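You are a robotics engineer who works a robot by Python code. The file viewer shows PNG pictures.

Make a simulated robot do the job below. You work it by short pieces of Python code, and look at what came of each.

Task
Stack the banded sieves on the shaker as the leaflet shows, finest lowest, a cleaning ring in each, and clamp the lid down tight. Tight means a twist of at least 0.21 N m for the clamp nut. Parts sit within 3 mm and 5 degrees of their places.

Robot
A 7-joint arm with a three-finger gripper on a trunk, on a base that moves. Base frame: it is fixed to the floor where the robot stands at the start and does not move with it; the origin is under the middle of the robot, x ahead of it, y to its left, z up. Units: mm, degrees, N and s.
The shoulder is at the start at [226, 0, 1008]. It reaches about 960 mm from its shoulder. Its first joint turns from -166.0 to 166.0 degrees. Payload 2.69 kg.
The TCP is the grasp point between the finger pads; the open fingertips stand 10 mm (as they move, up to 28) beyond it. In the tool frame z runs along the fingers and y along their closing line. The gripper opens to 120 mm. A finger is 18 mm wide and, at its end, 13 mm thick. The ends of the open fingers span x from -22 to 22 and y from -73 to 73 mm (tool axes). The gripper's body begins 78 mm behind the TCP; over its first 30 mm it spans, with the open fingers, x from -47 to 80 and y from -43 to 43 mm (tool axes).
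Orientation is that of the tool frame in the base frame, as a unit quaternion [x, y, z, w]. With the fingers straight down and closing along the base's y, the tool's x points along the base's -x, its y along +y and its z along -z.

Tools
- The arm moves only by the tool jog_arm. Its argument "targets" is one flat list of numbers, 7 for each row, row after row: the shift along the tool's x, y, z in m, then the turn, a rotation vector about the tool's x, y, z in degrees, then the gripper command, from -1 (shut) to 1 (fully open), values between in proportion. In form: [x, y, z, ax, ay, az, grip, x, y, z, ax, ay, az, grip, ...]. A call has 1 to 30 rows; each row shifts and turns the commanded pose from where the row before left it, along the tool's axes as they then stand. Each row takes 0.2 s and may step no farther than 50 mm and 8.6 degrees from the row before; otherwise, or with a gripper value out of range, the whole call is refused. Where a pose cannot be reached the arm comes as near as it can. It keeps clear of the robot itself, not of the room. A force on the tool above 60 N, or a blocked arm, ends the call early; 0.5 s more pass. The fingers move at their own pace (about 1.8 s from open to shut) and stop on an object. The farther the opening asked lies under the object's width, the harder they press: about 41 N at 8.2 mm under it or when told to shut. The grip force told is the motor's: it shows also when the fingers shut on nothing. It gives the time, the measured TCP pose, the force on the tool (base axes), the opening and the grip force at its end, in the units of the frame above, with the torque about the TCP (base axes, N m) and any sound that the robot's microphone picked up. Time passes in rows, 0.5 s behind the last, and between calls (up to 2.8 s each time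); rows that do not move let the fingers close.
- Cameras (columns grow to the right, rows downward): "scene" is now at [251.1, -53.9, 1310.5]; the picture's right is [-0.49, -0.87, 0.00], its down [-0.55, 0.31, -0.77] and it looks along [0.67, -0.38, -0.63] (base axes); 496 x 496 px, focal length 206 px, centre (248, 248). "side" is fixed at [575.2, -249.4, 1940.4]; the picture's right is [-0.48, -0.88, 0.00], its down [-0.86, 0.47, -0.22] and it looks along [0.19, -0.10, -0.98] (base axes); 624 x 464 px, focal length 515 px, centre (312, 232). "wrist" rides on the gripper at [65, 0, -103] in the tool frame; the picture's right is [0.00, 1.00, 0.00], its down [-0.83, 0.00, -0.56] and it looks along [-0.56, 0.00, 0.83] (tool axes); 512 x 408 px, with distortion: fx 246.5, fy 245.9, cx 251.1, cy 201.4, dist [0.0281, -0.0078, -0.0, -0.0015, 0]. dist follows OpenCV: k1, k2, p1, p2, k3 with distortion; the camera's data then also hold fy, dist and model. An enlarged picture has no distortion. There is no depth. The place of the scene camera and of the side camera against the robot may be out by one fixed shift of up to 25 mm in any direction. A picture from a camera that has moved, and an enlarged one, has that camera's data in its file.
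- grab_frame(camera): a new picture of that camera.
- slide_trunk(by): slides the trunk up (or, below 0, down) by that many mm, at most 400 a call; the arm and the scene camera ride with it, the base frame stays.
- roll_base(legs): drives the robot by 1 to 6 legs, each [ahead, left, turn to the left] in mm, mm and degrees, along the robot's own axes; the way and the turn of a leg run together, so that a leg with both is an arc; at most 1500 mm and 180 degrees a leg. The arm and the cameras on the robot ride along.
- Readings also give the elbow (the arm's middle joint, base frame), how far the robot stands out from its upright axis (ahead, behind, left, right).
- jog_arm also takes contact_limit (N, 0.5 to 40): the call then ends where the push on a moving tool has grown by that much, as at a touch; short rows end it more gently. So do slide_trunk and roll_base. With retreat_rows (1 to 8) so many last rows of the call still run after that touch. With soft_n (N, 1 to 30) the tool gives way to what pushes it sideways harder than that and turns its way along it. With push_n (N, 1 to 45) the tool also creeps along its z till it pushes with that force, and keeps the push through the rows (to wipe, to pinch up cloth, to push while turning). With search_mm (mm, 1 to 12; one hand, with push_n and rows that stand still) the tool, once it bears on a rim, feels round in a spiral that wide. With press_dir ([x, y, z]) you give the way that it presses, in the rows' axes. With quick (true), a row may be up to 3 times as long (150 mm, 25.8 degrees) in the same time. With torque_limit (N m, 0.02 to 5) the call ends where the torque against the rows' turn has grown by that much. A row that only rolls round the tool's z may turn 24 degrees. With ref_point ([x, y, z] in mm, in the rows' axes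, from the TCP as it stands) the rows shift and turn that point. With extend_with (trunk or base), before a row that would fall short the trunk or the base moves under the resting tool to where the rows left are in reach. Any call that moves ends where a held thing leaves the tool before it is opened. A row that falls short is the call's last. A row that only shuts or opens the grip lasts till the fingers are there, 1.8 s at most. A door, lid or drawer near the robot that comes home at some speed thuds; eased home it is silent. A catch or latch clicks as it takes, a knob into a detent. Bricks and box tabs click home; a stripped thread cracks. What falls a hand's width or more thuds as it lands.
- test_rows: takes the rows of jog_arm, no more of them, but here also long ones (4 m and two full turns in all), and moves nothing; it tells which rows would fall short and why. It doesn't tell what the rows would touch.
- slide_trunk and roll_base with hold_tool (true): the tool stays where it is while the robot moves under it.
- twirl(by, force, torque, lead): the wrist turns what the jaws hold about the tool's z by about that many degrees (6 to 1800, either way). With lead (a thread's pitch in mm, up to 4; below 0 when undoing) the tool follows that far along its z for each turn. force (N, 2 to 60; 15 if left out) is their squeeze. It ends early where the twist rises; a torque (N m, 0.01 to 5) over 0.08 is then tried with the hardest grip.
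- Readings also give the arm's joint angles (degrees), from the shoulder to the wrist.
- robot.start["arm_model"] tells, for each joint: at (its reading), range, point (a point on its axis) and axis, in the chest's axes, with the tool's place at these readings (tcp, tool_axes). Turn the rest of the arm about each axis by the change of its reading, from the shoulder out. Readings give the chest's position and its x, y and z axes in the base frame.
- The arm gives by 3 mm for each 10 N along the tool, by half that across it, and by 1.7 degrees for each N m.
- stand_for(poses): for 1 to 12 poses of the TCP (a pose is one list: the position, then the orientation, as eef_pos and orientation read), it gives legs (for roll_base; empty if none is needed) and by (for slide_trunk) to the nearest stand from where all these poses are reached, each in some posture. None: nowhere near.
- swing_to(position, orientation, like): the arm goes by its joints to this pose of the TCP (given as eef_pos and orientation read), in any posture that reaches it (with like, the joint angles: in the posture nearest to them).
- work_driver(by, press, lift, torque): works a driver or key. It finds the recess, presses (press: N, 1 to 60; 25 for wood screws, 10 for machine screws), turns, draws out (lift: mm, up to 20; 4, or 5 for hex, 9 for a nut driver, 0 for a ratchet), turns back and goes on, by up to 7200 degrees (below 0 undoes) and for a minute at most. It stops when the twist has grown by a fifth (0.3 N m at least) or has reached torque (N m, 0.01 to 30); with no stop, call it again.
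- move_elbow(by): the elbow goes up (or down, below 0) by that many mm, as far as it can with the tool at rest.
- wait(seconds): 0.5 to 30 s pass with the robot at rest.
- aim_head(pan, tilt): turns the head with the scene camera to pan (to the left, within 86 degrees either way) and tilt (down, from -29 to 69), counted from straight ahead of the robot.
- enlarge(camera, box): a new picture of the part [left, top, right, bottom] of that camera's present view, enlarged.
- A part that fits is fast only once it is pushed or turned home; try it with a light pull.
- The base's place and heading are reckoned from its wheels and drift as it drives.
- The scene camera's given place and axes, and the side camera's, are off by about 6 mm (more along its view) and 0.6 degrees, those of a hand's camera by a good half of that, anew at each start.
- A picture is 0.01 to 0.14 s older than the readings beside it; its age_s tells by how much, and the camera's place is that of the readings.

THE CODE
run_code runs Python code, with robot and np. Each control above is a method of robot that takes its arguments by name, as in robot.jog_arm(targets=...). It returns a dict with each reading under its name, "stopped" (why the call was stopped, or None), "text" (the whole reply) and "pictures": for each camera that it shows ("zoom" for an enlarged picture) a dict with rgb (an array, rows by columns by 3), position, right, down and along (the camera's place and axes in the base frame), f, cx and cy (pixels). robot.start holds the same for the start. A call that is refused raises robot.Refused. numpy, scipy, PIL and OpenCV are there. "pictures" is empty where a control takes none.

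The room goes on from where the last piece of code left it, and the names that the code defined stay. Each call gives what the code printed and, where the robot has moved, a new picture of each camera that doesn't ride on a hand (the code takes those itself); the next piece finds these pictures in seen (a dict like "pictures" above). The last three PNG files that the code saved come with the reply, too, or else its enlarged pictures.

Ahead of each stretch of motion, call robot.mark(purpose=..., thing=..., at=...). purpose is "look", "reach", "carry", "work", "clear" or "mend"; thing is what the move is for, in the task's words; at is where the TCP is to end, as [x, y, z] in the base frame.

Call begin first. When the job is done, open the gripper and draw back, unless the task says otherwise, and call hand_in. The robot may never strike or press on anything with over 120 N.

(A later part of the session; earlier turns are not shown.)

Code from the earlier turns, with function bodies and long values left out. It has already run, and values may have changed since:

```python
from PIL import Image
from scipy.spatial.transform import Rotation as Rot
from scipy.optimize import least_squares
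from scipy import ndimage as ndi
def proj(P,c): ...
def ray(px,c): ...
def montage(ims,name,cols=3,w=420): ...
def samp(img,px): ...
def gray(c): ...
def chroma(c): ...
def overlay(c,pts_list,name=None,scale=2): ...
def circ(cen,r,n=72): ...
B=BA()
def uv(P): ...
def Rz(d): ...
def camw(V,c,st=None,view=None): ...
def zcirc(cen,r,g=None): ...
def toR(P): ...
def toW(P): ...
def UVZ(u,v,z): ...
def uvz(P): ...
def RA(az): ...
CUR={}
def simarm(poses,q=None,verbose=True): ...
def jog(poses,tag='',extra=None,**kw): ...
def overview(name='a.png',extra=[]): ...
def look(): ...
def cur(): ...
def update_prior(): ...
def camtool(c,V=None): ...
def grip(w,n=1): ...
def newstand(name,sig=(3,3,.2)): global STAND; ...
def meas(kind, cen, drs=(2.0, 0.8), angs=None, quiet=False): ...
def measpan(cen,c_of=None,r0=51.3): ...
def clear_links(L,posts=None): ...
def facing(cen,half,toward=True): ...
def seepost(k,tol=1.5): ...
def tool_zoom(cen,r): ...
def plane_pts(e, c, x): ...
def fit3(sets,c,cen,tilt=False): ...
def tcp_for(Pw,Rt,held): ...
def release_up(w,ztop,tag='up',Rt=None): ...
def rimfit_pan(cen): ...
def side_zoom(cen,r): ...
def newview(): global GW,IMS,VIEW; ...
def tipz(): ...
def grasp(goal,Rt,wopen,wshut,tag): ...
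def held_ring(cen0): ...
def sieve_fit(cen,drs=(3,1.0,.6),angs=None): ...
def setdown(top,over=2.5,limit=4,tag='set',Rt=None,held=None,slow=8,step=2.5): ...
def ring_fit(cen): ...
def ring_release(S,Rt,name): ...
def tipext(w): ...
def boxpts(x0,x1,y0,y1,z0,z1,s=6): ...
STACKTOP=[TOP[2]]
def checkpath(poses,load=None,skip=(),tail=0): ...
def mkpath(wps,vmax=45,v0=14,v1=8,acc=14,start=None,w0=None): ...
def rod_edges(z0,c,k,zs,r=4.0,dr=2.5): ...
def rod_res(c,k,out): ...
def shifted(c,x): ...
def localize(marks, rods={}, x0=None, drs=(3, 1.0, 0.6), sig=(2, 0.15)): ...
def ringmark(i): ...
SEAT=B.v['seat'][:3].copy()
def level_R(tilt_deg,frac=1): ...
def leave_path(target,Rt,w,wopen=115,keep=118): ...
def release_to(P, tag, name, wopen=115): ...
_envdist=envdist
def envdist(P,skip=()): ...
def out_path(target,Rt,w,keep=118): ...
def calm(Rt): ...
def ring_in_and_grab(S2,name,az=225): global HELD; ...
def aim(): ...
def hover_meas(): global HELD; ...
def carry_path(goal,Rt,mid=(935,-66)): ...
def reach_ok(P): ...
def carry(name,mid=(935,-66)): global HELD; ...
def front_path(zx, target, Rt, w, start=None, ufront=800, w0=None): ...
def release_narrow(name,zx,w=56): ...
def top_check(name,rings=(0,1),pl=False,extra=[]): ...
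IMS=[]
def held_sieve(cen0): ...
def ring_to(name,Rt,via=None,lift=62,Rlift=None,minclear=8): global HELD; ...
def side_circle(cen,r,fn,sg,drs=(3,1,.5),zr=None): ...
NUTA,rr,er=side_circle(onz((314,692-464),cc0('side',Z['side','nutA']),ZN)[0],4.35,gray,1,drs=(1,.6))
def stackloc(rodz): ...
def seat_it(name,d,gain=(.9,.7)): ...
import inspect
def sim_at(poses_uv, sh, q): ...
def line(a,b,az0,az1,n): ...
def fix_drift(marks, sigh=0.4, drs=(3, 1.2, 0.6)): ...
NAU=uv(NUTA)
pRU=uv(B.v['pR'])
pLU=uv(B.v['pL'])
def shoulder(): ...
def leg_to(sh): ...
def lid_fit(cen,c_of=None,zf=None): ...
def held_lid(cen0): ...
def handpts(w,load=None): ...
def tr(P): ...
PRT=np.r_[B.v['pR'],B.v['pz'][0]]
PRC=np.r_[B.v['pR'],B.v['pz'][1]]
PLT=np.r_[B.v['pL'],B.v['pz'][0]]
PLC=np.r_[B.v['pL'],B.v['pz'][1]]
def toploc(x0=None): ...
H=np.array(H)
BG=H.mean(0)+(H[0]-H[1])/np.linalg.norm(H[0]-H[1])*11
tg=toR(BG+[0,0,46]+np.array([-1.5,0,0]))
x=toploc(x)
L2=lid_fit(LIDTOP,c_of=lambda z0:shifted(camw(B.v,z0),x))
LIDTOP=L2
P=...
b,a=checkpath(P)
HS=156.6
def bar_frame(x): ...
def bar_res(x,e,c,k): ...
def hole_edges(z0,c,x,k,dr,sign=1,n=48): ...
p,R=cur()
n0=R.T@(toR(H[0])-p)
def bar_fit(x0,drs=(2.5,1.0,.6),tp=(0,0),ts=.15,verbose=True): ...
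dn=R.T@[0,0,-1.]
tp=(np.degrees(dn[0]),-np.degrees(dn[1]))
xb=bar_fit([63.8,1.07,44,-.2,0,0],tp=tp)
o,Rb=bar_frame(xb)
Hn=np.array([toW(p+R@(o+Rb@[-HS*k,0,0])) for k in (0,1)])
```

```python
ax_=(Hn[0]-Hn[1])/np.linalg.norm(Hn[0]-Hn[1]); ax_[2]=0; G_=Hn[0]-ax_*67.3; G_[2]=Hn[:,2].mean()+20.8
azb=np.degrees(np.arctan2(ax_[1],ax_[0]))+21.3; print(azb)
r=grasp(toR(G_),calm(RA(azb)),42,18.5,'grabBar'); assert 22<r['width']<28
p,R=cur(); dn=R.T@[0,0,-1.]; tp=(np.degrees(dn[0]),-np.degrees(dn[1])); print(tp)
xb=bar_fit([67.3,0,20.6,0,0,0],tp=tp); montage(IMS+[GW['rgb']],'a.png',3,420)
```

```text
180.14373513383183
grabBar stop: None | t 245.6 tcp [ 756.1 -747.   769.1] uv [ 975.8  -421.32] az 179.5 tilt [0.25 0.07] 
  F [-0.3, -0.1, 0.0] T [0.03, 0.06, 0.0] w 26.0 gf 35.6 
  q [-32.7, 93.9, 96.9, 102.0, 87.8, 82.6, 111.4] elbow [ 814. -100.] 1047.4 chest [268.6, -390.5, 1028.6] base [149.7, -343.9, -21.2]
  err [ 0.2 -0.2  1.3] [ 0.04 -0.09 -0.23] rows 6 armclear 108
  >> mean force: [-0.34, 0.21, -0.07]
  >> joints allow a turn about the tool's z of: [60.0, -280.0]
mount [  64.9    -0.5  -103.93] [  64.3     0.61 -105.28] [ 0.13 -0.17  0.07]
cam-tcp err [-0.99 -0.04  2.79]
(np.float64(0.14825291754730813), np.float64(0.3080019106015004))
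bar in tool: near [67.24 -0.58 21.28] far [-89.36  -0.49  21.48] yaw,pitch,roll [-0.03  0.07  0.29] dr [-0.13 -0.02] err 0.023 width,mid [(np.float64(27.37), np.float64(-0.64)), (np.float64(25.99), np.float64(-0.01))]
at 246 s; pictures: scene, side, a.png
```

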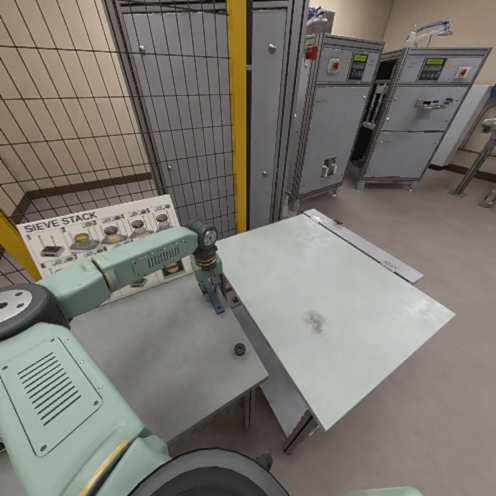

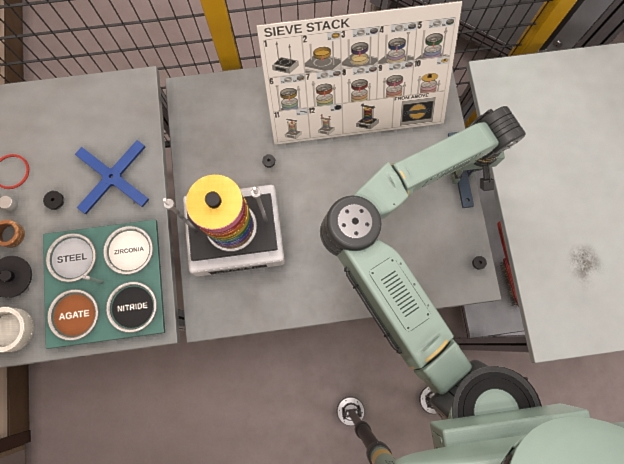

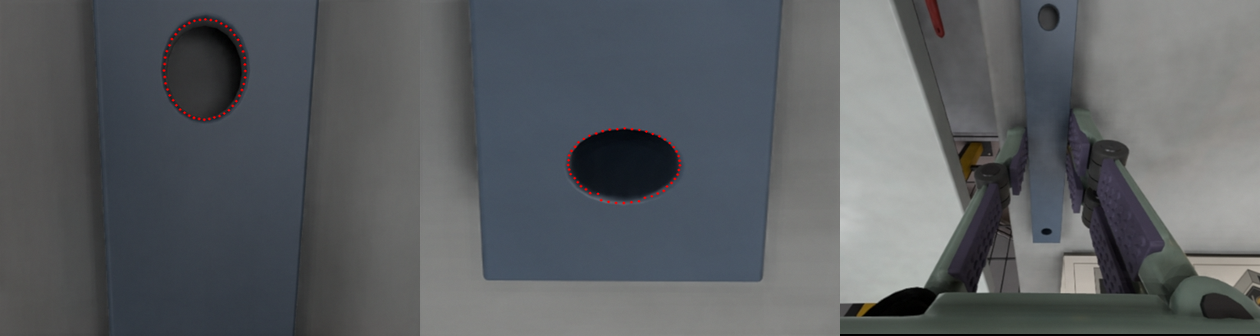

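```python
def barpts(x):
    o,Rb=bar_frame(x); return boxpts(-HS-17.5,17.5,-13,13,0,9.8)@Rb.T+o
def bar_tcp(x,zt,Rt):   # TCP that puts the holes' midpoint on the studs' midpoint, top face at zt
    o,Rb=bar_frame(x); mid=o+Rb@[-HS/2,0,0]; return toR(np.r_[(PLT+PRT)[:2]/2,zt])-Rt@mid
p,R=cur(); Rt=RA(270); goal=bar_tcp(xb,1067.3+9.8+12,Rt); print(uvz(toW(goal)))
hov=goal+np.r_[toR(UVZ(27,0,0))-toR(UVZ(0,0,0))]
P=mkpath([(p+[0,0,70],R,None,45),(toR(UVZ(975,-110,1090)),RA(255),None,(150,80),42),(toR(UVZ(962,112,1113)),Rt,None,(70,14),22),(hov,Rt,None)],v0=10,v1=6,vmax=46,acc=13)
b,a=checkpath(P,barpts(xb)); ok=reach_ok(P); print(ok,len(P)); o=simarm(P,verbose=False); print(o[-1])
print(np.array([uvz(toW(q_[0])) for q_ in P[8:]]).round(0))
print(reach_ok(P+[(goal-[0,0,8],Rt,18.5),(goal-[0,0,37],Rt,18.5)]))
```

```text
[ 908.96  120.37 1110.48]
clear {'post': (15, 20), 'stack': (31, 15), 'leaflet': (27, 0)} arm 97 rows 21
True 22
(array([-74.71, 117.33,  79.77,  58.11,  70.67, 112.11, 100.44]), array([ 618.33,   28.  , 1199.44]), np.float64(205.4334651907266))
[[ 980. -259.  971.]
 [ 979. -228.  995.]
 [ 978. -197. 1019.]
 [ 977. -165. 1042.]
 [ 975. -132. 1062.]
 [ 974.  -94. 1081.]
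 [ 971.  -51. 1095.]
 [ 969.   -6. 1101.]
 [ 967.   33. 1105.]
 [ 964.   66. 1108.]
 [ 961.   92. 1111.]
 [ 954.  111. 1112.]
 [ 943.  118. 1111.]
 [ 936.  120. 1110.]]
True
at 246 s; pictures: scene, side
```

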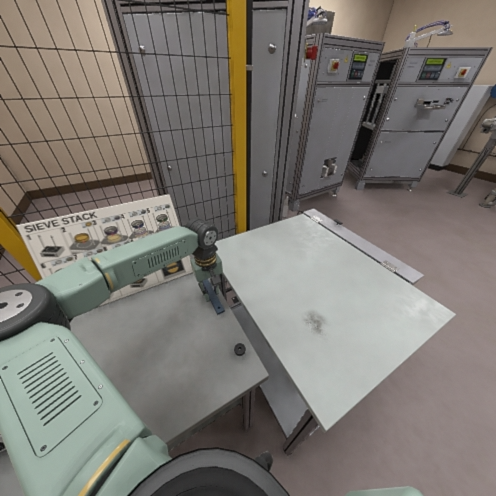

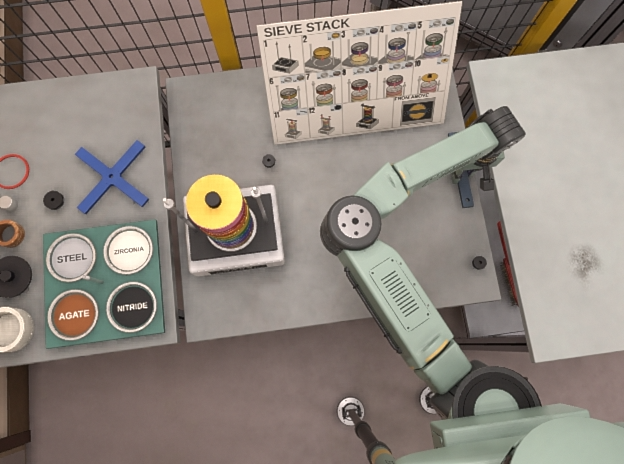

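```python
robot.mark(purpose='carry',thing='clamp bar',at=bar_tcp(xb,1052.8,Rt).round(1).tolist())
r=jog(P,'carryBar',extra=grip(CUR['w'])); look()
p,R=cur(); xb0=xb.copy(); xb=bar_fit(xb,tp=xb0[4:6],ts=.5)
overview('b.png',extra=[circ(NUTA,15,16),circ(LIDTOP,51.5,60),circ(PLT,3,8),circ(PRT,3,8)]); montage(IMS,'a.png',2,420)
```

```text
carryBar stop: None | t 250.3 tcp [ 909.5 -224.6 1106.8] uv [928.96 121.12] az 269.7 tilt [ 0.13 -0.19] 
  F [0.7, 0.1, -1.5] T [0.02, -0.01, 0.02] w 26.0 gf 35.7 
  q [-74.9, 116.2, 78.6, 58.8, 71.8, 112.4, 100.0] elbow [608.  34.] 1195.2 chest [268.8, -390.5, 1028.6] base [149.8, -343.9, -21.2]
  err [ 1.2 -0.  -3.7] [-0.19 -0.13 -0.03] rows 22 armclear 201
  >> joints allow a turn about the tool's z of: [70.0, -10.0]
mount [  64.18   -0.17 -101.76] [  64.27   -0.89 -103.12] [ 0.27 -0.34 -0.02]
bar in tool: near [67.14 -0.57 17.05] far [-89.38  -0.55  21.79] yaw,pitch,roll [-0.01  1.73  0.23] dr [-0.31 -0.05] err 0.021 width,mid [(np.float64(25.87), np.float64(0.37)), (np.float64(25.99), np.float64(0.01))]
at 250 s; pictures: scene, side, b.png, a.png
```

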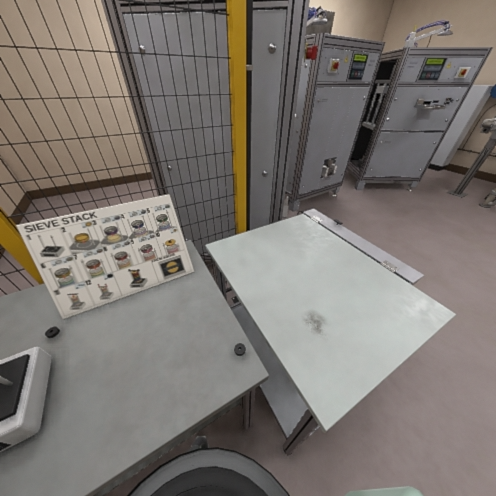

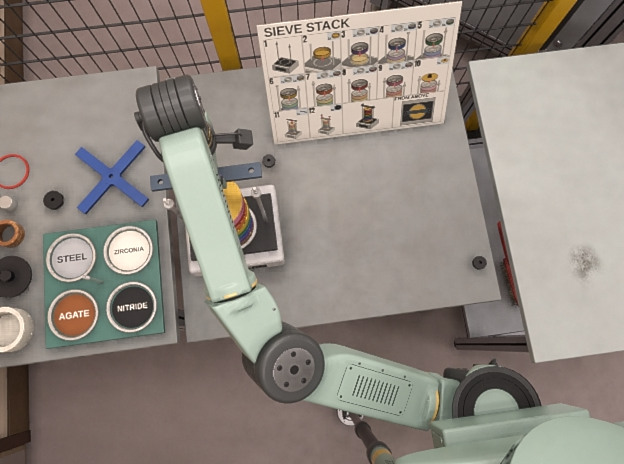

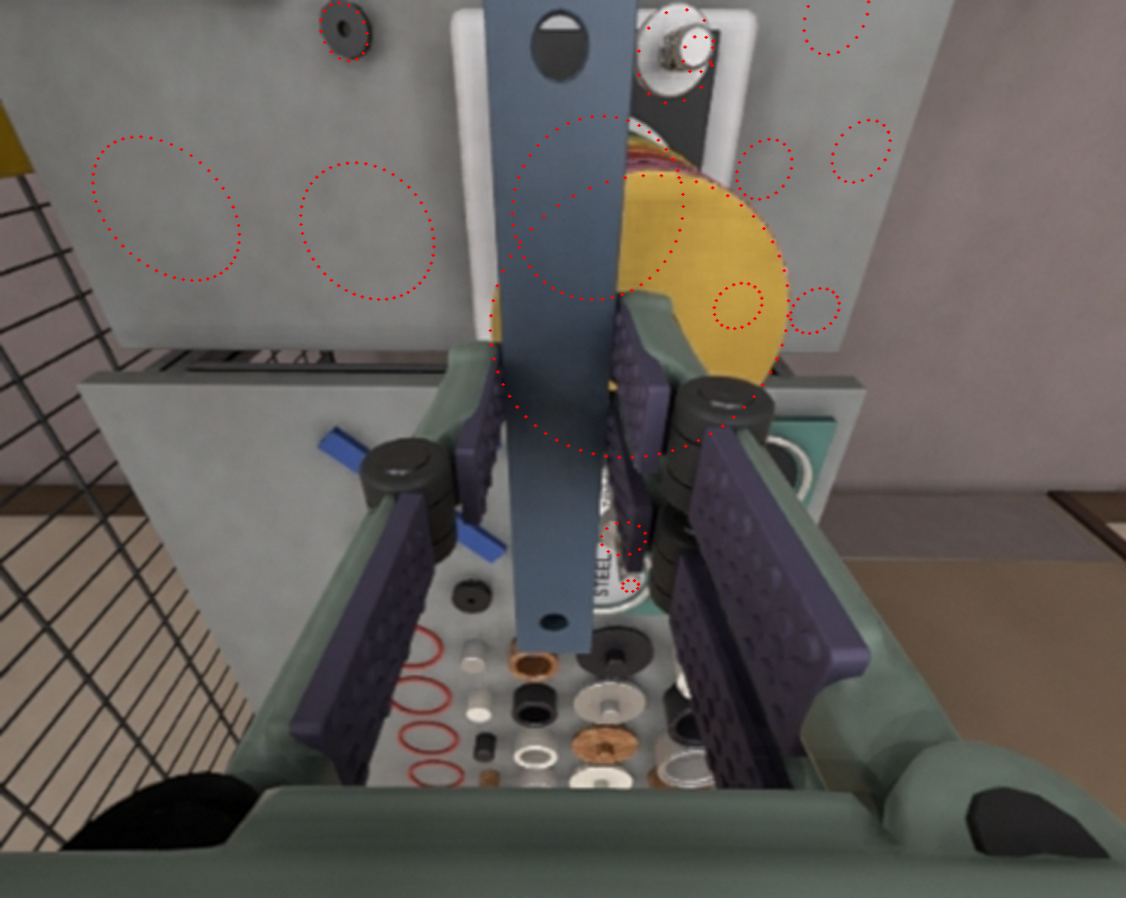

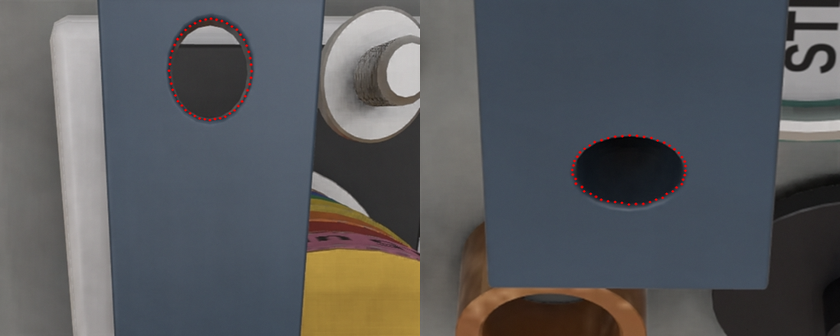

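```python
IMS.clear(); xb=bar_fit(xb0,tp=(0.2,xb0[5]),ts=.05); IMS.clear()
def lid_arc():
    # angles of the lid's edge that the bar and the fingers do not hide
    a=np.linspace(0,2*np.pi,180,endpoint=False); Pw=LIDTOP+np.c_[np.cos(a),np.sin(a),0*a]*51.5; p,R=cur(); Q=(np.array([toR(q_) for q_ in Pw])-p)@R
    cam=np.array([64,0,-103.]); ok=np.ones(len(a),bool)
    t=(21.3-cam[2])/(Q[:,2]-cam[2]); X=cam+(Q-cam)*t[:,None]; ok&=np.abs(X[:,1])>15
    ok&=~((X[:,0]<26)&(np.abs(X[:,1])<44)); return a[ok]
def barloc(x0=None,pl=True,pr=True,drs=(2.2,1,.6)):
    m=[('nutA',NUTA,4.35,gray,1,None),('lid',LIDTOP,51.5,chroma,-1,lid_arc())]
    if pr: m+=[('pRtop',PRT,3.02,gray,-1,None),('pRcol',PRC,8.54,gray,-1,None)]
    if pl: m+=[('pLtop',PLT,3.02,gray,-1,None)]
    return localize(m,sig=(1.5,.15),x0=x0,drs=drs)
x=barloc([0.5,1.2,.6,0,0,0],pl=False)
z0=zcirc(PLT,12); c=shifted(camw(B.v,z0),x); IMS.append(overlay(z0,[proj(circ(PLT,3.02,24),c),proj(circ(PLC,8.54,24),c)],scale=1))
montage(IMS,'a.png',3,420)
def bar_off():
    p,R=cur(); o,Rb=bar_frame(xb); Hn=np.array([toW(p+R@(o+Rb@[-HS*k,0,9.8])) for k in (0,1)]); D=Hn-np.array([PRT,PLT]); print('hole bottoms - stud tops (u,v,z): R',uvz(D[0]).round(2),'L',uvz(D[1]).round(2)); return D
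D=bar_off()
```

```text
bar in tool: near [67.28 -0.53 21.15] far [-89.32  -0.57  21.73] yaw,pitch,roll [0.01 0.21 0.29] dr [-0.15 -0.13] err 0.027 width,mid [(np.float64(26.77), np.float64(0.37)), (np.float64(25.99), np.float64(0.04))]
view error [-0.77  0.73  0.    0.21 -0.24 -0.29] {'nutA': (60, 0.05), 'lid': (59, 0.01), 'pRtop': (60, -0.05), 'pRcol': (59, -0.01)}
hole bottoms - stud tops (u,v,z): R [27.22  0.56  8.07] L [28.02  0.43  7.3 ]
at 250 s; pictures: a.png
```

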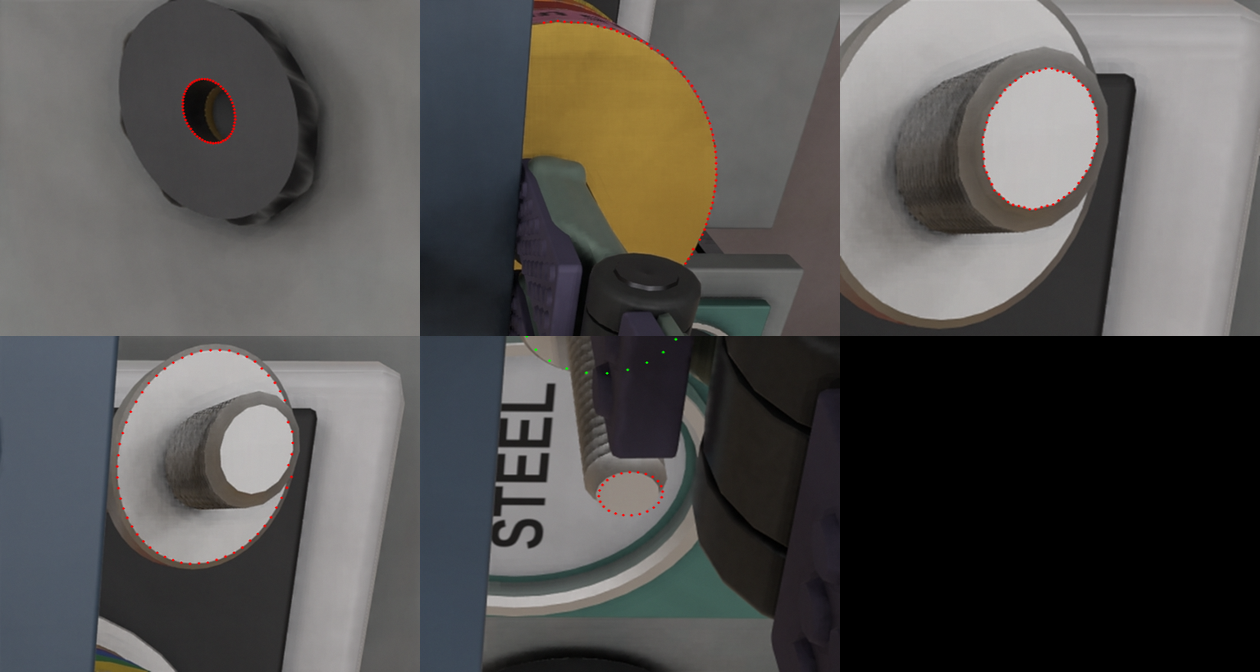

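```python
def bar_goal(gap,gain=1.0,rgain=1.0):
    p,R=cur(); o,Rb=bar_frame(xb); axw=toW(p+R@Rb[:,0])-toW(p); want=(PRT-PLT)/np.linalg.norm(PRT-PLT)
    nw=R@Rb[:,2]; yaw=np.degrees(np.arctan2(np.cross(axw,want)[2],axw@want)); tl=np.cross(nw,[0,0,-1.])
    Rt=Rz(yaw*rgain)@Rot.from_rotvec(tl*.5*rgain).as_matrix()@R
    mid=o+Rb@[-HS/2,0,9.8]; m0=p+R@mid; m1=toR((PLT+PRT)/2+[0,0,gap]); m=np.r_[m0[:2]+(m1-m0)[:2]*gain,m1[2]]
    print('yaw fix',round(yaw,2),'tilt fix',np.degrees(tl).round(2)); return m-Rt@mid,Rt
g,Rt=bar_goal(4.5); p,R=cur()
P=mkpath([(g,Rt,None)],vmax=10,v0=7,v1=4,acc=5); assert reach_ok(P)
r=jog(P,'barOver',extra=grip(CUR['w'])); look(); xb=bar_fit(xb,tp=(0.2,.29),ts=.05)
overview('b.png',extra=[circ(NUTA,15,16),circ(LIDTOP,51.5,60),circ(PLT,3,8),circ(PRT,3,8)]); montage(IMS,'a.png',2,520)
```

```text
yaw fix 0.29 tilt fix [0.39 0.2  0.  ]
barOver stop: None | t 251.7 tcp [ 882.1 -215.5 1102.3] uv [900.13 119.64] az 270.3 tilt [-0.22  0.12] 
  F [-0.5, 0.3, -1.6] T [-0.01, 0.0, 0.03] w 26.0 gf 35.8 
  q [-80.1, 114.7, 74.6, 65.9, 72.2, 113.3, 96.9] elbow [583.  48.] 1188.5 chest [267.9, -390.8, 1029.5] base [149.7, -343.9, -21.2]
  err [-1.1 -0.9 -0.7] [0.02 0.14 0.56] rows 6 armclear 210
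  >> joints allow a turn about the tool's z of: [70.0, 0.0]
mount [  63.63   -0.24 -103.74] [  62.74    0.11 -102.33] [ 0.16 -0.04 -0.18]
bar in tool: near [67.3  -0.53 21.08] far [-89.3   -0.55  21.67] yaw,pitch,roll [0.01 0.21 0.29] dr [-0.15 -0.14] err 0.036 width,mid [(np.float64(24.34), np.float64(-0.18)), (np.float64(26.41), np.float64(0.19))]
at 252 s; pictures: scene, side, b.png, a.png
```

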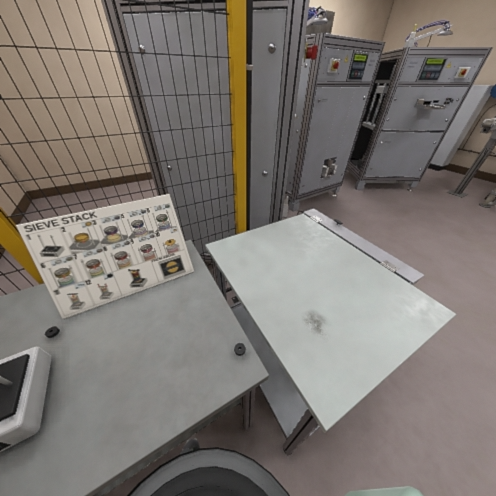

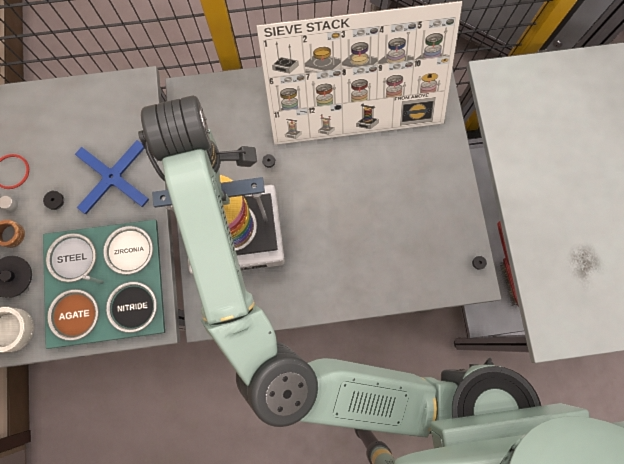

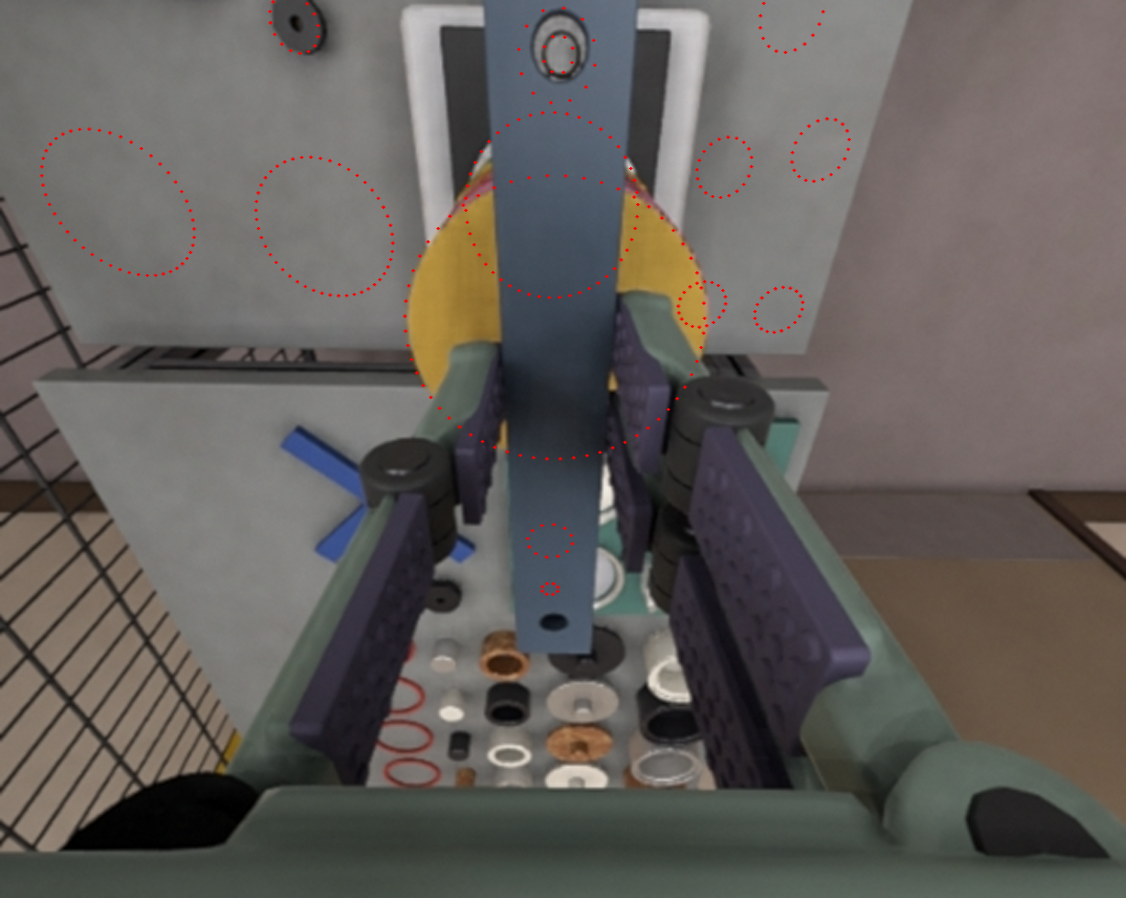

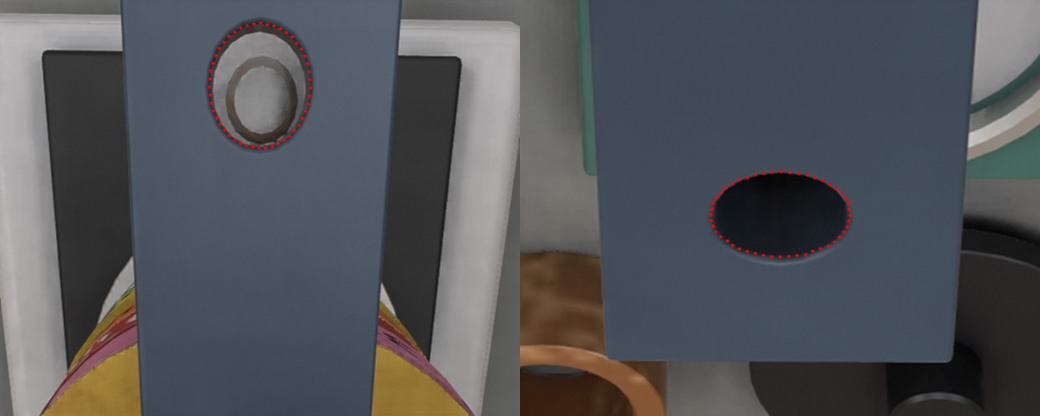

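```python
IMS.clear()
x=localize([('nutA',NUTA,4.35,gray,1,None),('lid',LIDTOP,51.5,chroma,-1,lid_arc()),('pRtop',PRT,3.02,gray,-1,None)],sig=(1.5,.2),x0=[0,0,.3,.1,-.15,-.2],drs=(1.6,.8,.5))
D=bar_off(); montage(IMS,'a.png',3,420)
g,Rt=bar_goal(0); print(g-cur()[0])
# cross-check with the side camera: the bar's two holes
for k,c0 in enumerate((PRT,PLT)):
    c0=c0+D[k]+[0,0,9.8]; z1,c=side_zoom(c0,22); IMS.append(overlay(z1,[proj(circ(c0,5,16),c)],scale=1))
    try:
        c_,rr,er=side_circle(c0,5,lambda z:z['rgb'][...,2].astype(float)-z['rgb'][...,0],1,drs=(2,1,.6),zr=14); print(uv(c_-(PRT,PLT)[k]),rr,er)
    except Exception as e: print(e)
montage(IMS[-2:],'b.png',2,500)
```

```text
view error [-0.06 -0.46 -1.36  0.1  -0.27 -0.21] {'nutA': (60, 0.05), 'lid': (41, -0.03), 'pRtop': (57, -0.06)}
hole bottoms - stud tops (u,v,z): R [ 0.41 -0.79  4.04] L [-0.16 -0.91  4.26]
yaw fix -0.21 tilt fix [-0.05  0.1   0.  ]
[ 0.19  0.87 -4.14]
[ 0.84 -0.55] 4.840829999618806 0.011716223438483109
[-0.46 -0.66] 4.838340464489441 0.014569821684943474
at 252 s; pictures: a.png, b.png
```

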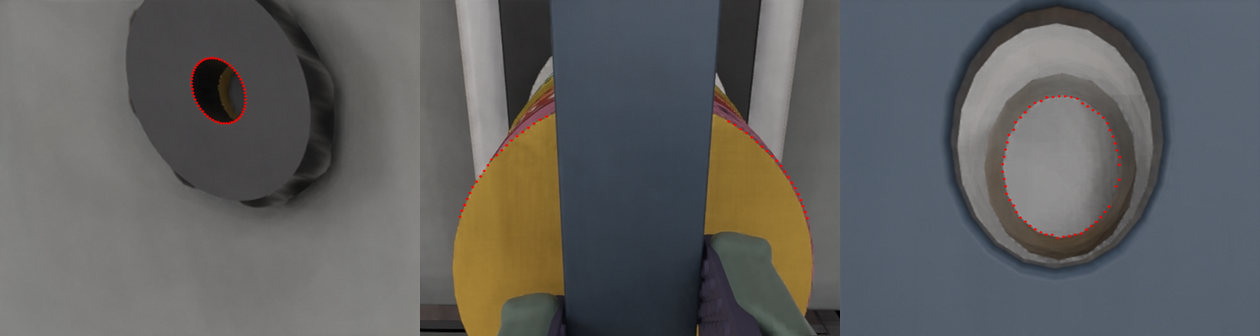

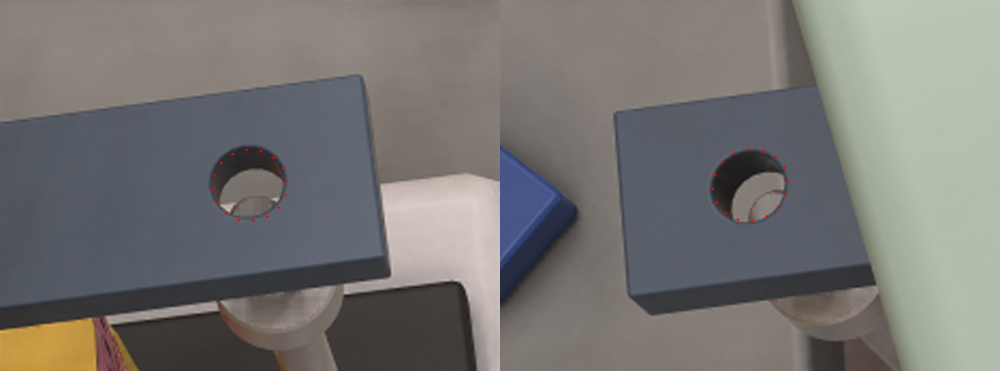

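```python
p,R=cur(); g,Rt=bar_goal(0,gain=.88,rgain=1.3); w=CUR['w']
zs=[g[2]+2,g[2]-.5,g[2]-3.5]+list(g[2]-np.array([8,13,18,21,23.5,26,28]))
poses=[(p,R,w)]+[(np.r_[g[:2],z],Rt,w) for z in zs]; assert reach_ok(poses)
r=jog(poses,'seatBar',contact_limit=6); look(); xb=bar_fit(xb,tp=(0.2,.29),ts=.05)
x=localize([('nutA',NUTA,4.35,gray,1,None),('lid',LIDTOP,51.5,chroma,-1,lid_arc()),('pRtop',PRT,3.02,gray,-1,None)],sig=(1.5,.2),x0=[0,0,0,.1,-.15,-.2],drs=(1.6,.8,.5))
D=bar_off(); montage(IMS+[GW['rgb']],'a.png',3,420)
```

```text
yaw fix -0.21 tilt fix [-0.05  0.1   0.  ]
seatBar stop: stopped in row 10: the force on the tool changed by as much as was asked; the commanded pose now lies on the row's line, as far along as the tool got | t 254.4 tcp [ 882.2 -213.2 1075.8] uv [899.38 121.82] az 269.7 tilt [-0.29  0.22] 
  F [0.3, -0.4, 1.0] T [-0.03, -0.01, 0.01] w 26.0 gf 36.0 
  q [-81.9, 112.2, 75.1, 70.2, 73.1, 110.9, 95.9] elbow [574.  58.] 1172.1 chest [267.8, -390.9, 1029.4] base [149.7, -343.9, -21.2]
  err [-1.   1.6  5.4] [-0.1   0.13  0.06] rows 10 armclear 191
  >> joints allow a turn about the tool's z of: [70.0, -30.0]
  >> stopped in row 10: the force on the tool changed by as much as was asked; the commanded pose now lies on the row's line, as far along as the tool got
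mount [  64.27   -1.25 -100.22] [  63.01   -1.11 -101.18] [-0.11 -0.22 -0.06]
bar in tool: near [67.7  -0.77 20.49] far [-88.9   -0.67  21.04] yaw,pitch,roll [-0.04  0.2   0.29] dr [0.2  0.01] err 0.084 width,mid [(np.float64(24.61), np.float64(0.22)), (np.float64(25.84), np.float64(0.03))]
view error [-0.82  0.39 -0.62  0.19 -0.15 -0.26] {'nutA': (60, 0.01), 'lid': (35, -0.03), 'pRtop': (60, -0.08)}
hole bottoms - stud tops (u,v,z): R [ -0.59   0.56 -24.7 ] L [  0.09   0.43 -24.64]
at 254 s; pictures: scene, side, a.png
```

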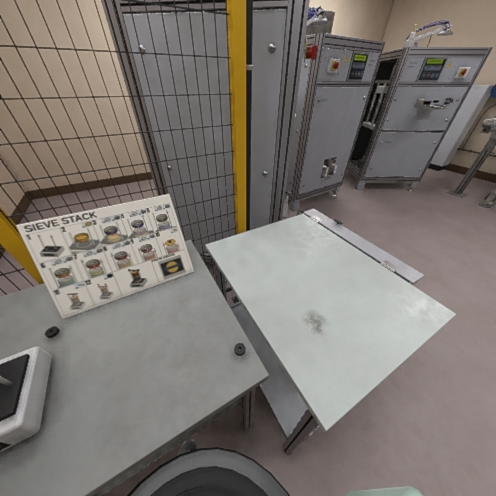

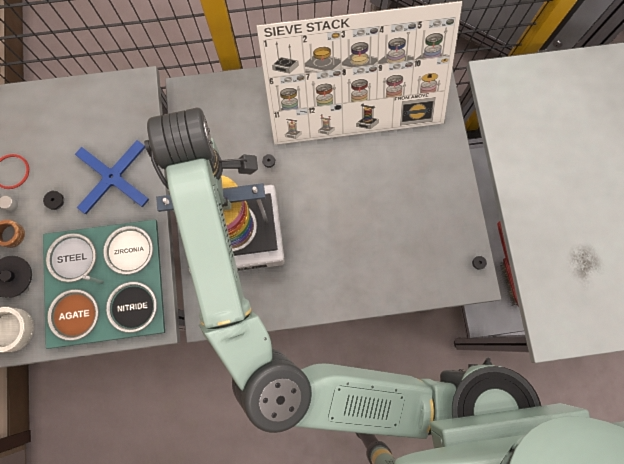

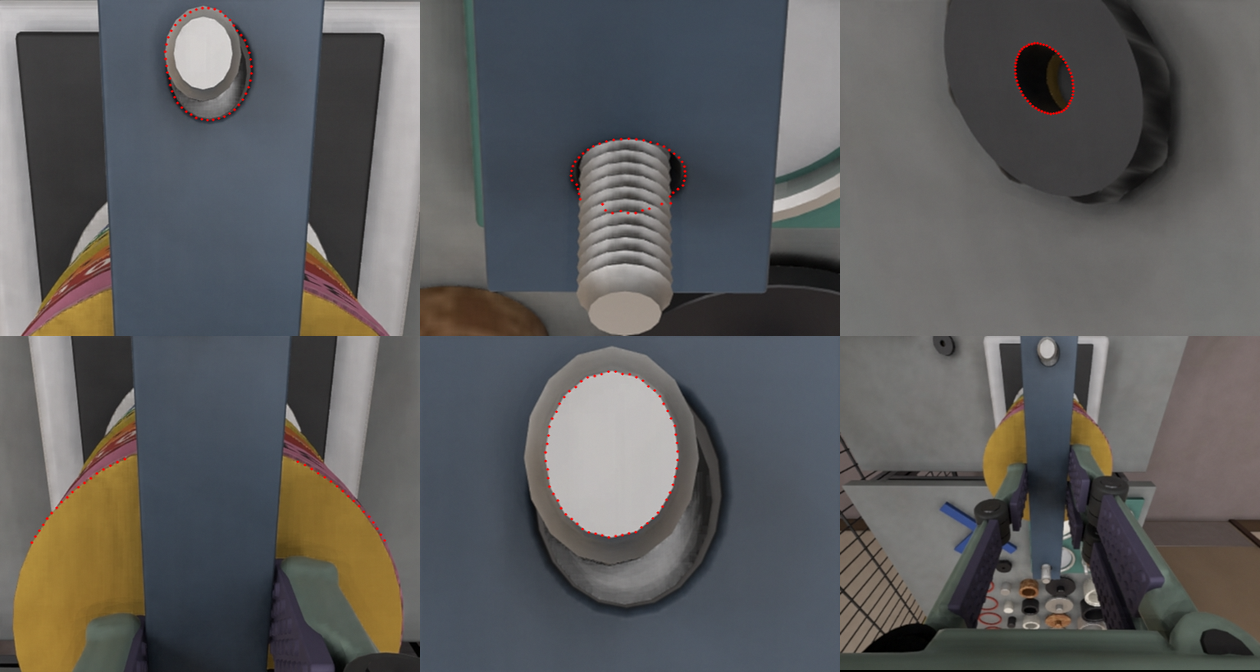

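```python
BARTOP=1052.8; NUTS_ON=[]
def posts_now():
    V=B.v; L=[]
    for k in ('pL','pR'):
        u,v=uv(V[k]); L+=[(u,v,V['pz'][0],4),(u,v,BARTOP,22)]
        if k in NUTS_ON: L+=[(u,v,1071,17)]
    return L+[(818,424,912,5)]
def envdist(P,skip=()):
    Q=np.c_[uv(P),P[:,2]]; D={}
    def cyl(u,v,r,zt): return np.hypot(np.maximum(np.hypot(Q[:,0]-u,Q[:,1]-v)-r,0),np.maximum(Q[:,2]-zt,0)).min()
    def box(lo,hi): return np.linalg.norm(np.maximum(np.maximum(np.array(lo)-Q,Q-np.array(hi)),0),axis=1).min()
    D={k:v for k,v in _envdist(P,skip).items() if k!='post'}
    D['post']=min(cyl(*uv(B.v[k]),17 if k in NUTS_ON else 4,1071 if k in NUTS_ON else 1067.3) for k in ('pL','pR'))
    D['bar']=box([896,35,1043],[923,228,BARTOP]); D['lefttable']=box([674,273,700],[1350,1000,797])
    return {k:v for k,v in D.items() if k not in skip}
STACKTOP[0]=1024
NUTS_ON=['pL']; q0=np.array([-52,116,58,112,52,105,61.])
for shL in [(580,270),(580,310),(580,350),(580,390)]:
    seq=line(np.r_[pLU,1130],np.r_[pLU,1085],225,225,3)+line(np.r_[pLU,1085],np.r_[pLU,1115],225,225,2)+line(np.r_[pLU,1115],np.r_[1040,90,1100],225,215,4)+line(np.r_[1040,90,1100],np.r_[NAU,860],215,200,6)+line(np.r_[NAU,860],np.r_[NAU,770],200,200,3)+line(np.r_[NAU,770],np.r_[1030,40,1100],200,215,8)+line(np.r_[1030,40,1100],np.r_[pRU,1112],215,225,3)
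    o,q=sim_at(seq,(*shL,1029),q0); print('==',shL,'min clear',min(x_[3] for x_ in o))
    for i in (0,2,17,len(o)-1): print('  ',*o[i])
NUTS_ON=[]
```

```text
== (580, 270) min clear 31
   [ 910.  210. 1115.] [-56. 116.  53. 111.  50. 110.  64.] [ 778.  515. 1207.] 189
   [ 910.  210. 1085.] [-57. 114.  55. 115.  52. 107.  63.] [ 779.  523. 1194.] 184
   [1076.   34.  770.] [-20.  93.  97.  92.  87.  83.  88.] [ 929.  362. 1046.] 33
   [ 909.   53. 1112.] [-30. 121.  63. 102.  52. 105.  50.] [ 855.  391. 1231.] 166
== (580, 310) min clear 36
   [ 910.  210. 1115.] [-51. 119.  56. 110.  49. 107.  60.] [ 796.  528. 1221.] 187
   [ 910.  210. 1085.] [-51. 117.  58. 114.  51. 104.  59.] [ 798.  535. 1209.] 183
   [1076.   34.  770.] [-14.  95.  98.  88.  85.  82.  87.] [ 937.  365. 1052.] 38
   [ 909.   53. 1112.] [-22. 122.  66.  98.  53. 105.  47.] [ 867.  394. 1233.] 167
== (580, 350) min clear 39
   [ 910.  210. 1115.] [-45. 122.  59. 108.  49. 105.  57.] [ 811.  538. 1234.] 186
   [ 910.  210. 1085.] [-45. 120.  61. 112.  51. 102.  56.] [ 815.  545. 1223.] 183
   [1076.   34.  770.] [ -8.  95. 100.  82.  83.  81.  87.] [ 940.  366. 1057.] 40
   [ 909.   53. 1112.] [-15. 123.  70.  93.  55. 105.  46.] [ 875.  395. 1233.] 167
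== (580, 390) min clear 39
   [ 910.  210. 1115.] [-37. 122.  61. 105.  50. 105.  53.] [ 833.  544. 1236.] 183
   [ 910.  210. 1085.] [-38. 120.  63. 109.  52. 102.  52.] [ 838.  551. 1225.] 180
   [1076.   34.  770.] [-2. 94. 99. 76. 83. 82. 87.] [ 940.  366. 1051.] 40
   [ 909.   53. 1112.] [ -7. 123.  73.  88.  56. 105.  45.] [ 879.  395. 1233.] 167
at 254 s; pictures: none, as the robot has not moved
```

```python
p,R=cur(); tg=toR(NUTBW+np.array([2.5,1,44]))
for z1,via in ((1100,(850,40,1104)),(1104,(870,10,1108))):
    P=mkpath([(np.r_[p[:2],z1],R,44,(14,20),15),(toR(UVZ(*via)),None,None,(40,60),36),(tg+[0,0,75],RA(270),48,(150,40)),(tg,RA(270),48)],v0=8,v1=7,vmax=46,acc=13,w0=44)
    b,a=checkpath(P[2:]); print(tr(P),len(P)); o=simarm(P,verbose=False); print(o[-1])
    print(np.array([uvz(toW(q_[0])) for q_ in P[:9]]).round(0))
```

```text
clear {'post': (5, 2), 'bar': (14, 3)} arm 162 rows 19
every row is in reach 22
(array([-38.8 , 119.31, 100.27, 141.57,  77.98,  61.31,  -6.83]), array([ 769.77,  -97.17, 1200.12]), np.float64(162.015061586842))
[[ 909.  121. 1073.]
 [ 909.  121. 1085.]
 [ 904.  114. 1099.]
 [ 892.   99. 1101.]
 [ 877.   77. 1102.]
 [ 860.   50. 1101.]
 [ 847.   16. 1091.]
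 [ 839.  -22. 1073.]
 [ 831.  -62. 1053.]]
clear {'post': (10, 3), 'bar': (21, 0)} arm 160 rows 20
every row is in reach 23
(array([-38.88, 118.9 , 100.08, 141.57,  78.17,  61.71,  -6.93]), array([ 770.43,  -96.06, 1197.95]), np.float64(159.79264840662168))
[[ 909.  121. 1073.]
 [ 909.  121. 1085.]
 [ 907.  117. 1100.]
 [ 902.  101. 1105.]
 [ 894.   79. 1106.]
 [ 884.   51. 1107.]
 [ 874.   18. 1104.]
 [ 864.  -15. 1093.]
 [ 855.  -51. 1074.]]
at 254 s; pictures: scene, side
```

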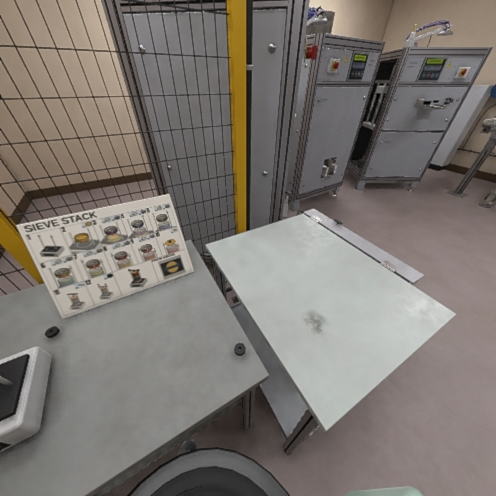

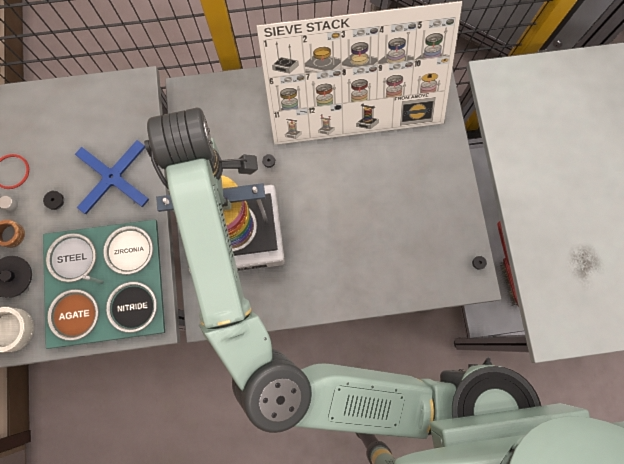

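```python
p,R=cur(); up=np.r_[p[:2],1113]
P1=mkpath([(up,R,44)],v0=8,v1=14,w0=44)
def nutpath(start=None,w0=None): return mkpath([(toR(UVZ(895,-5,1116)),None,None,(35,60),36),(tg+[0,0,75],RA(270),48,(150,40)),(tg,RA(270),48)],v0=14,v1=7,vmax=46,acc=13,start=start,w0=w0)
P=nutpath((up,R),44); b,a=checkpath(P); print(tr(P1+P[1:])); assert reach_ok(P1+P[1:]) and b['post'][0]>=15
robot.mark(purpose='clear',thing='clamp bar',at=up.round(1).tolist())
release_up(44,1113,'upBar'); look(); Image.fromarray(GW['rgb']).resize((1024,816),Image.LANCZOS).save('b.png')
P=nutpath(); b,a=checkpath(P); assert reach_ok(P) and b['post'][0]>=13
robot.mark(purpose='reach',thing='clamp nut',at=toR(NUTBW+[0,0,17.5]).round(1).tolist())
r=jog(P,'toNutB',extra=grip(48)); look()
p,R=cur(); n0=R.T@(toR(NUTBW)-p); print(n0); z0,ct=tool_zoom(n0,22); overlay(z0,[proj(circ(n0,4.35,16),ct),proj(circ(n0,15,40),ct)],'a.png',2)
```

```text
clear {'post': (21, 3), 'bar': (31, 3)} arm 159 rows 20
every row is in reach
upBar stop: None | t 256.1 tcp [ 883.8 -214.  1113.9] uv [901.16 121.66] az 269.5 tilt [-0.32  0.06] 
  F [-1.1, 0.3, 0.5] T [-0.01, 0.01, 0.0] w 44.5 gf 0.1 
  q [-79.1, 114.6, 73.0, 63.8, 73.7, 115.2, 98.2] elbow [587.  43.] 1188.0 chest [268.0, -390.8, 1029.6] base [149.7, -343.9, -21.2]
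mount [  64.55    0.69 -103.13] [  63.77   -0.45 -102.72] [-0.07  0.01  0.08]
clear {'post': (21, 2), 'bar': (32, 3)} arm 161 rows 20
toNutB stop: None | t 260.7 tcp [ 553.5 -664.9  798.6] uv [ 757.22 -418.42] az 269.9 tilt [-0.16  0.03] 
  F [-0.6, -0.4, -0.2] T [-0.01, -0.03, 0.02] w 47.6 gf 0.1 
  q [-40.5, 104.6, 94.1, 141.1, 83.7, 76.0, -9.3] elbow [781. -65.] 1116.6 chest [267.8, -390.8, 1029.3] base [149.7, -343.9, -21.2]
  err [ 1.3 -1.7  0.2] [0.03 0.16 0.13] rows 21 armclear 98
  >> joints allow a turn about the tool's z of: [180.0, -160.0]
mount [  64.3    -1.1  -101.87] [  63.23   -1.61 -100.72] [-0.13 -0.12 -0.06]
[ 0.27  5.16 43.7 ]
at 261 s; pictures: scene, side, b.png, a.png
```

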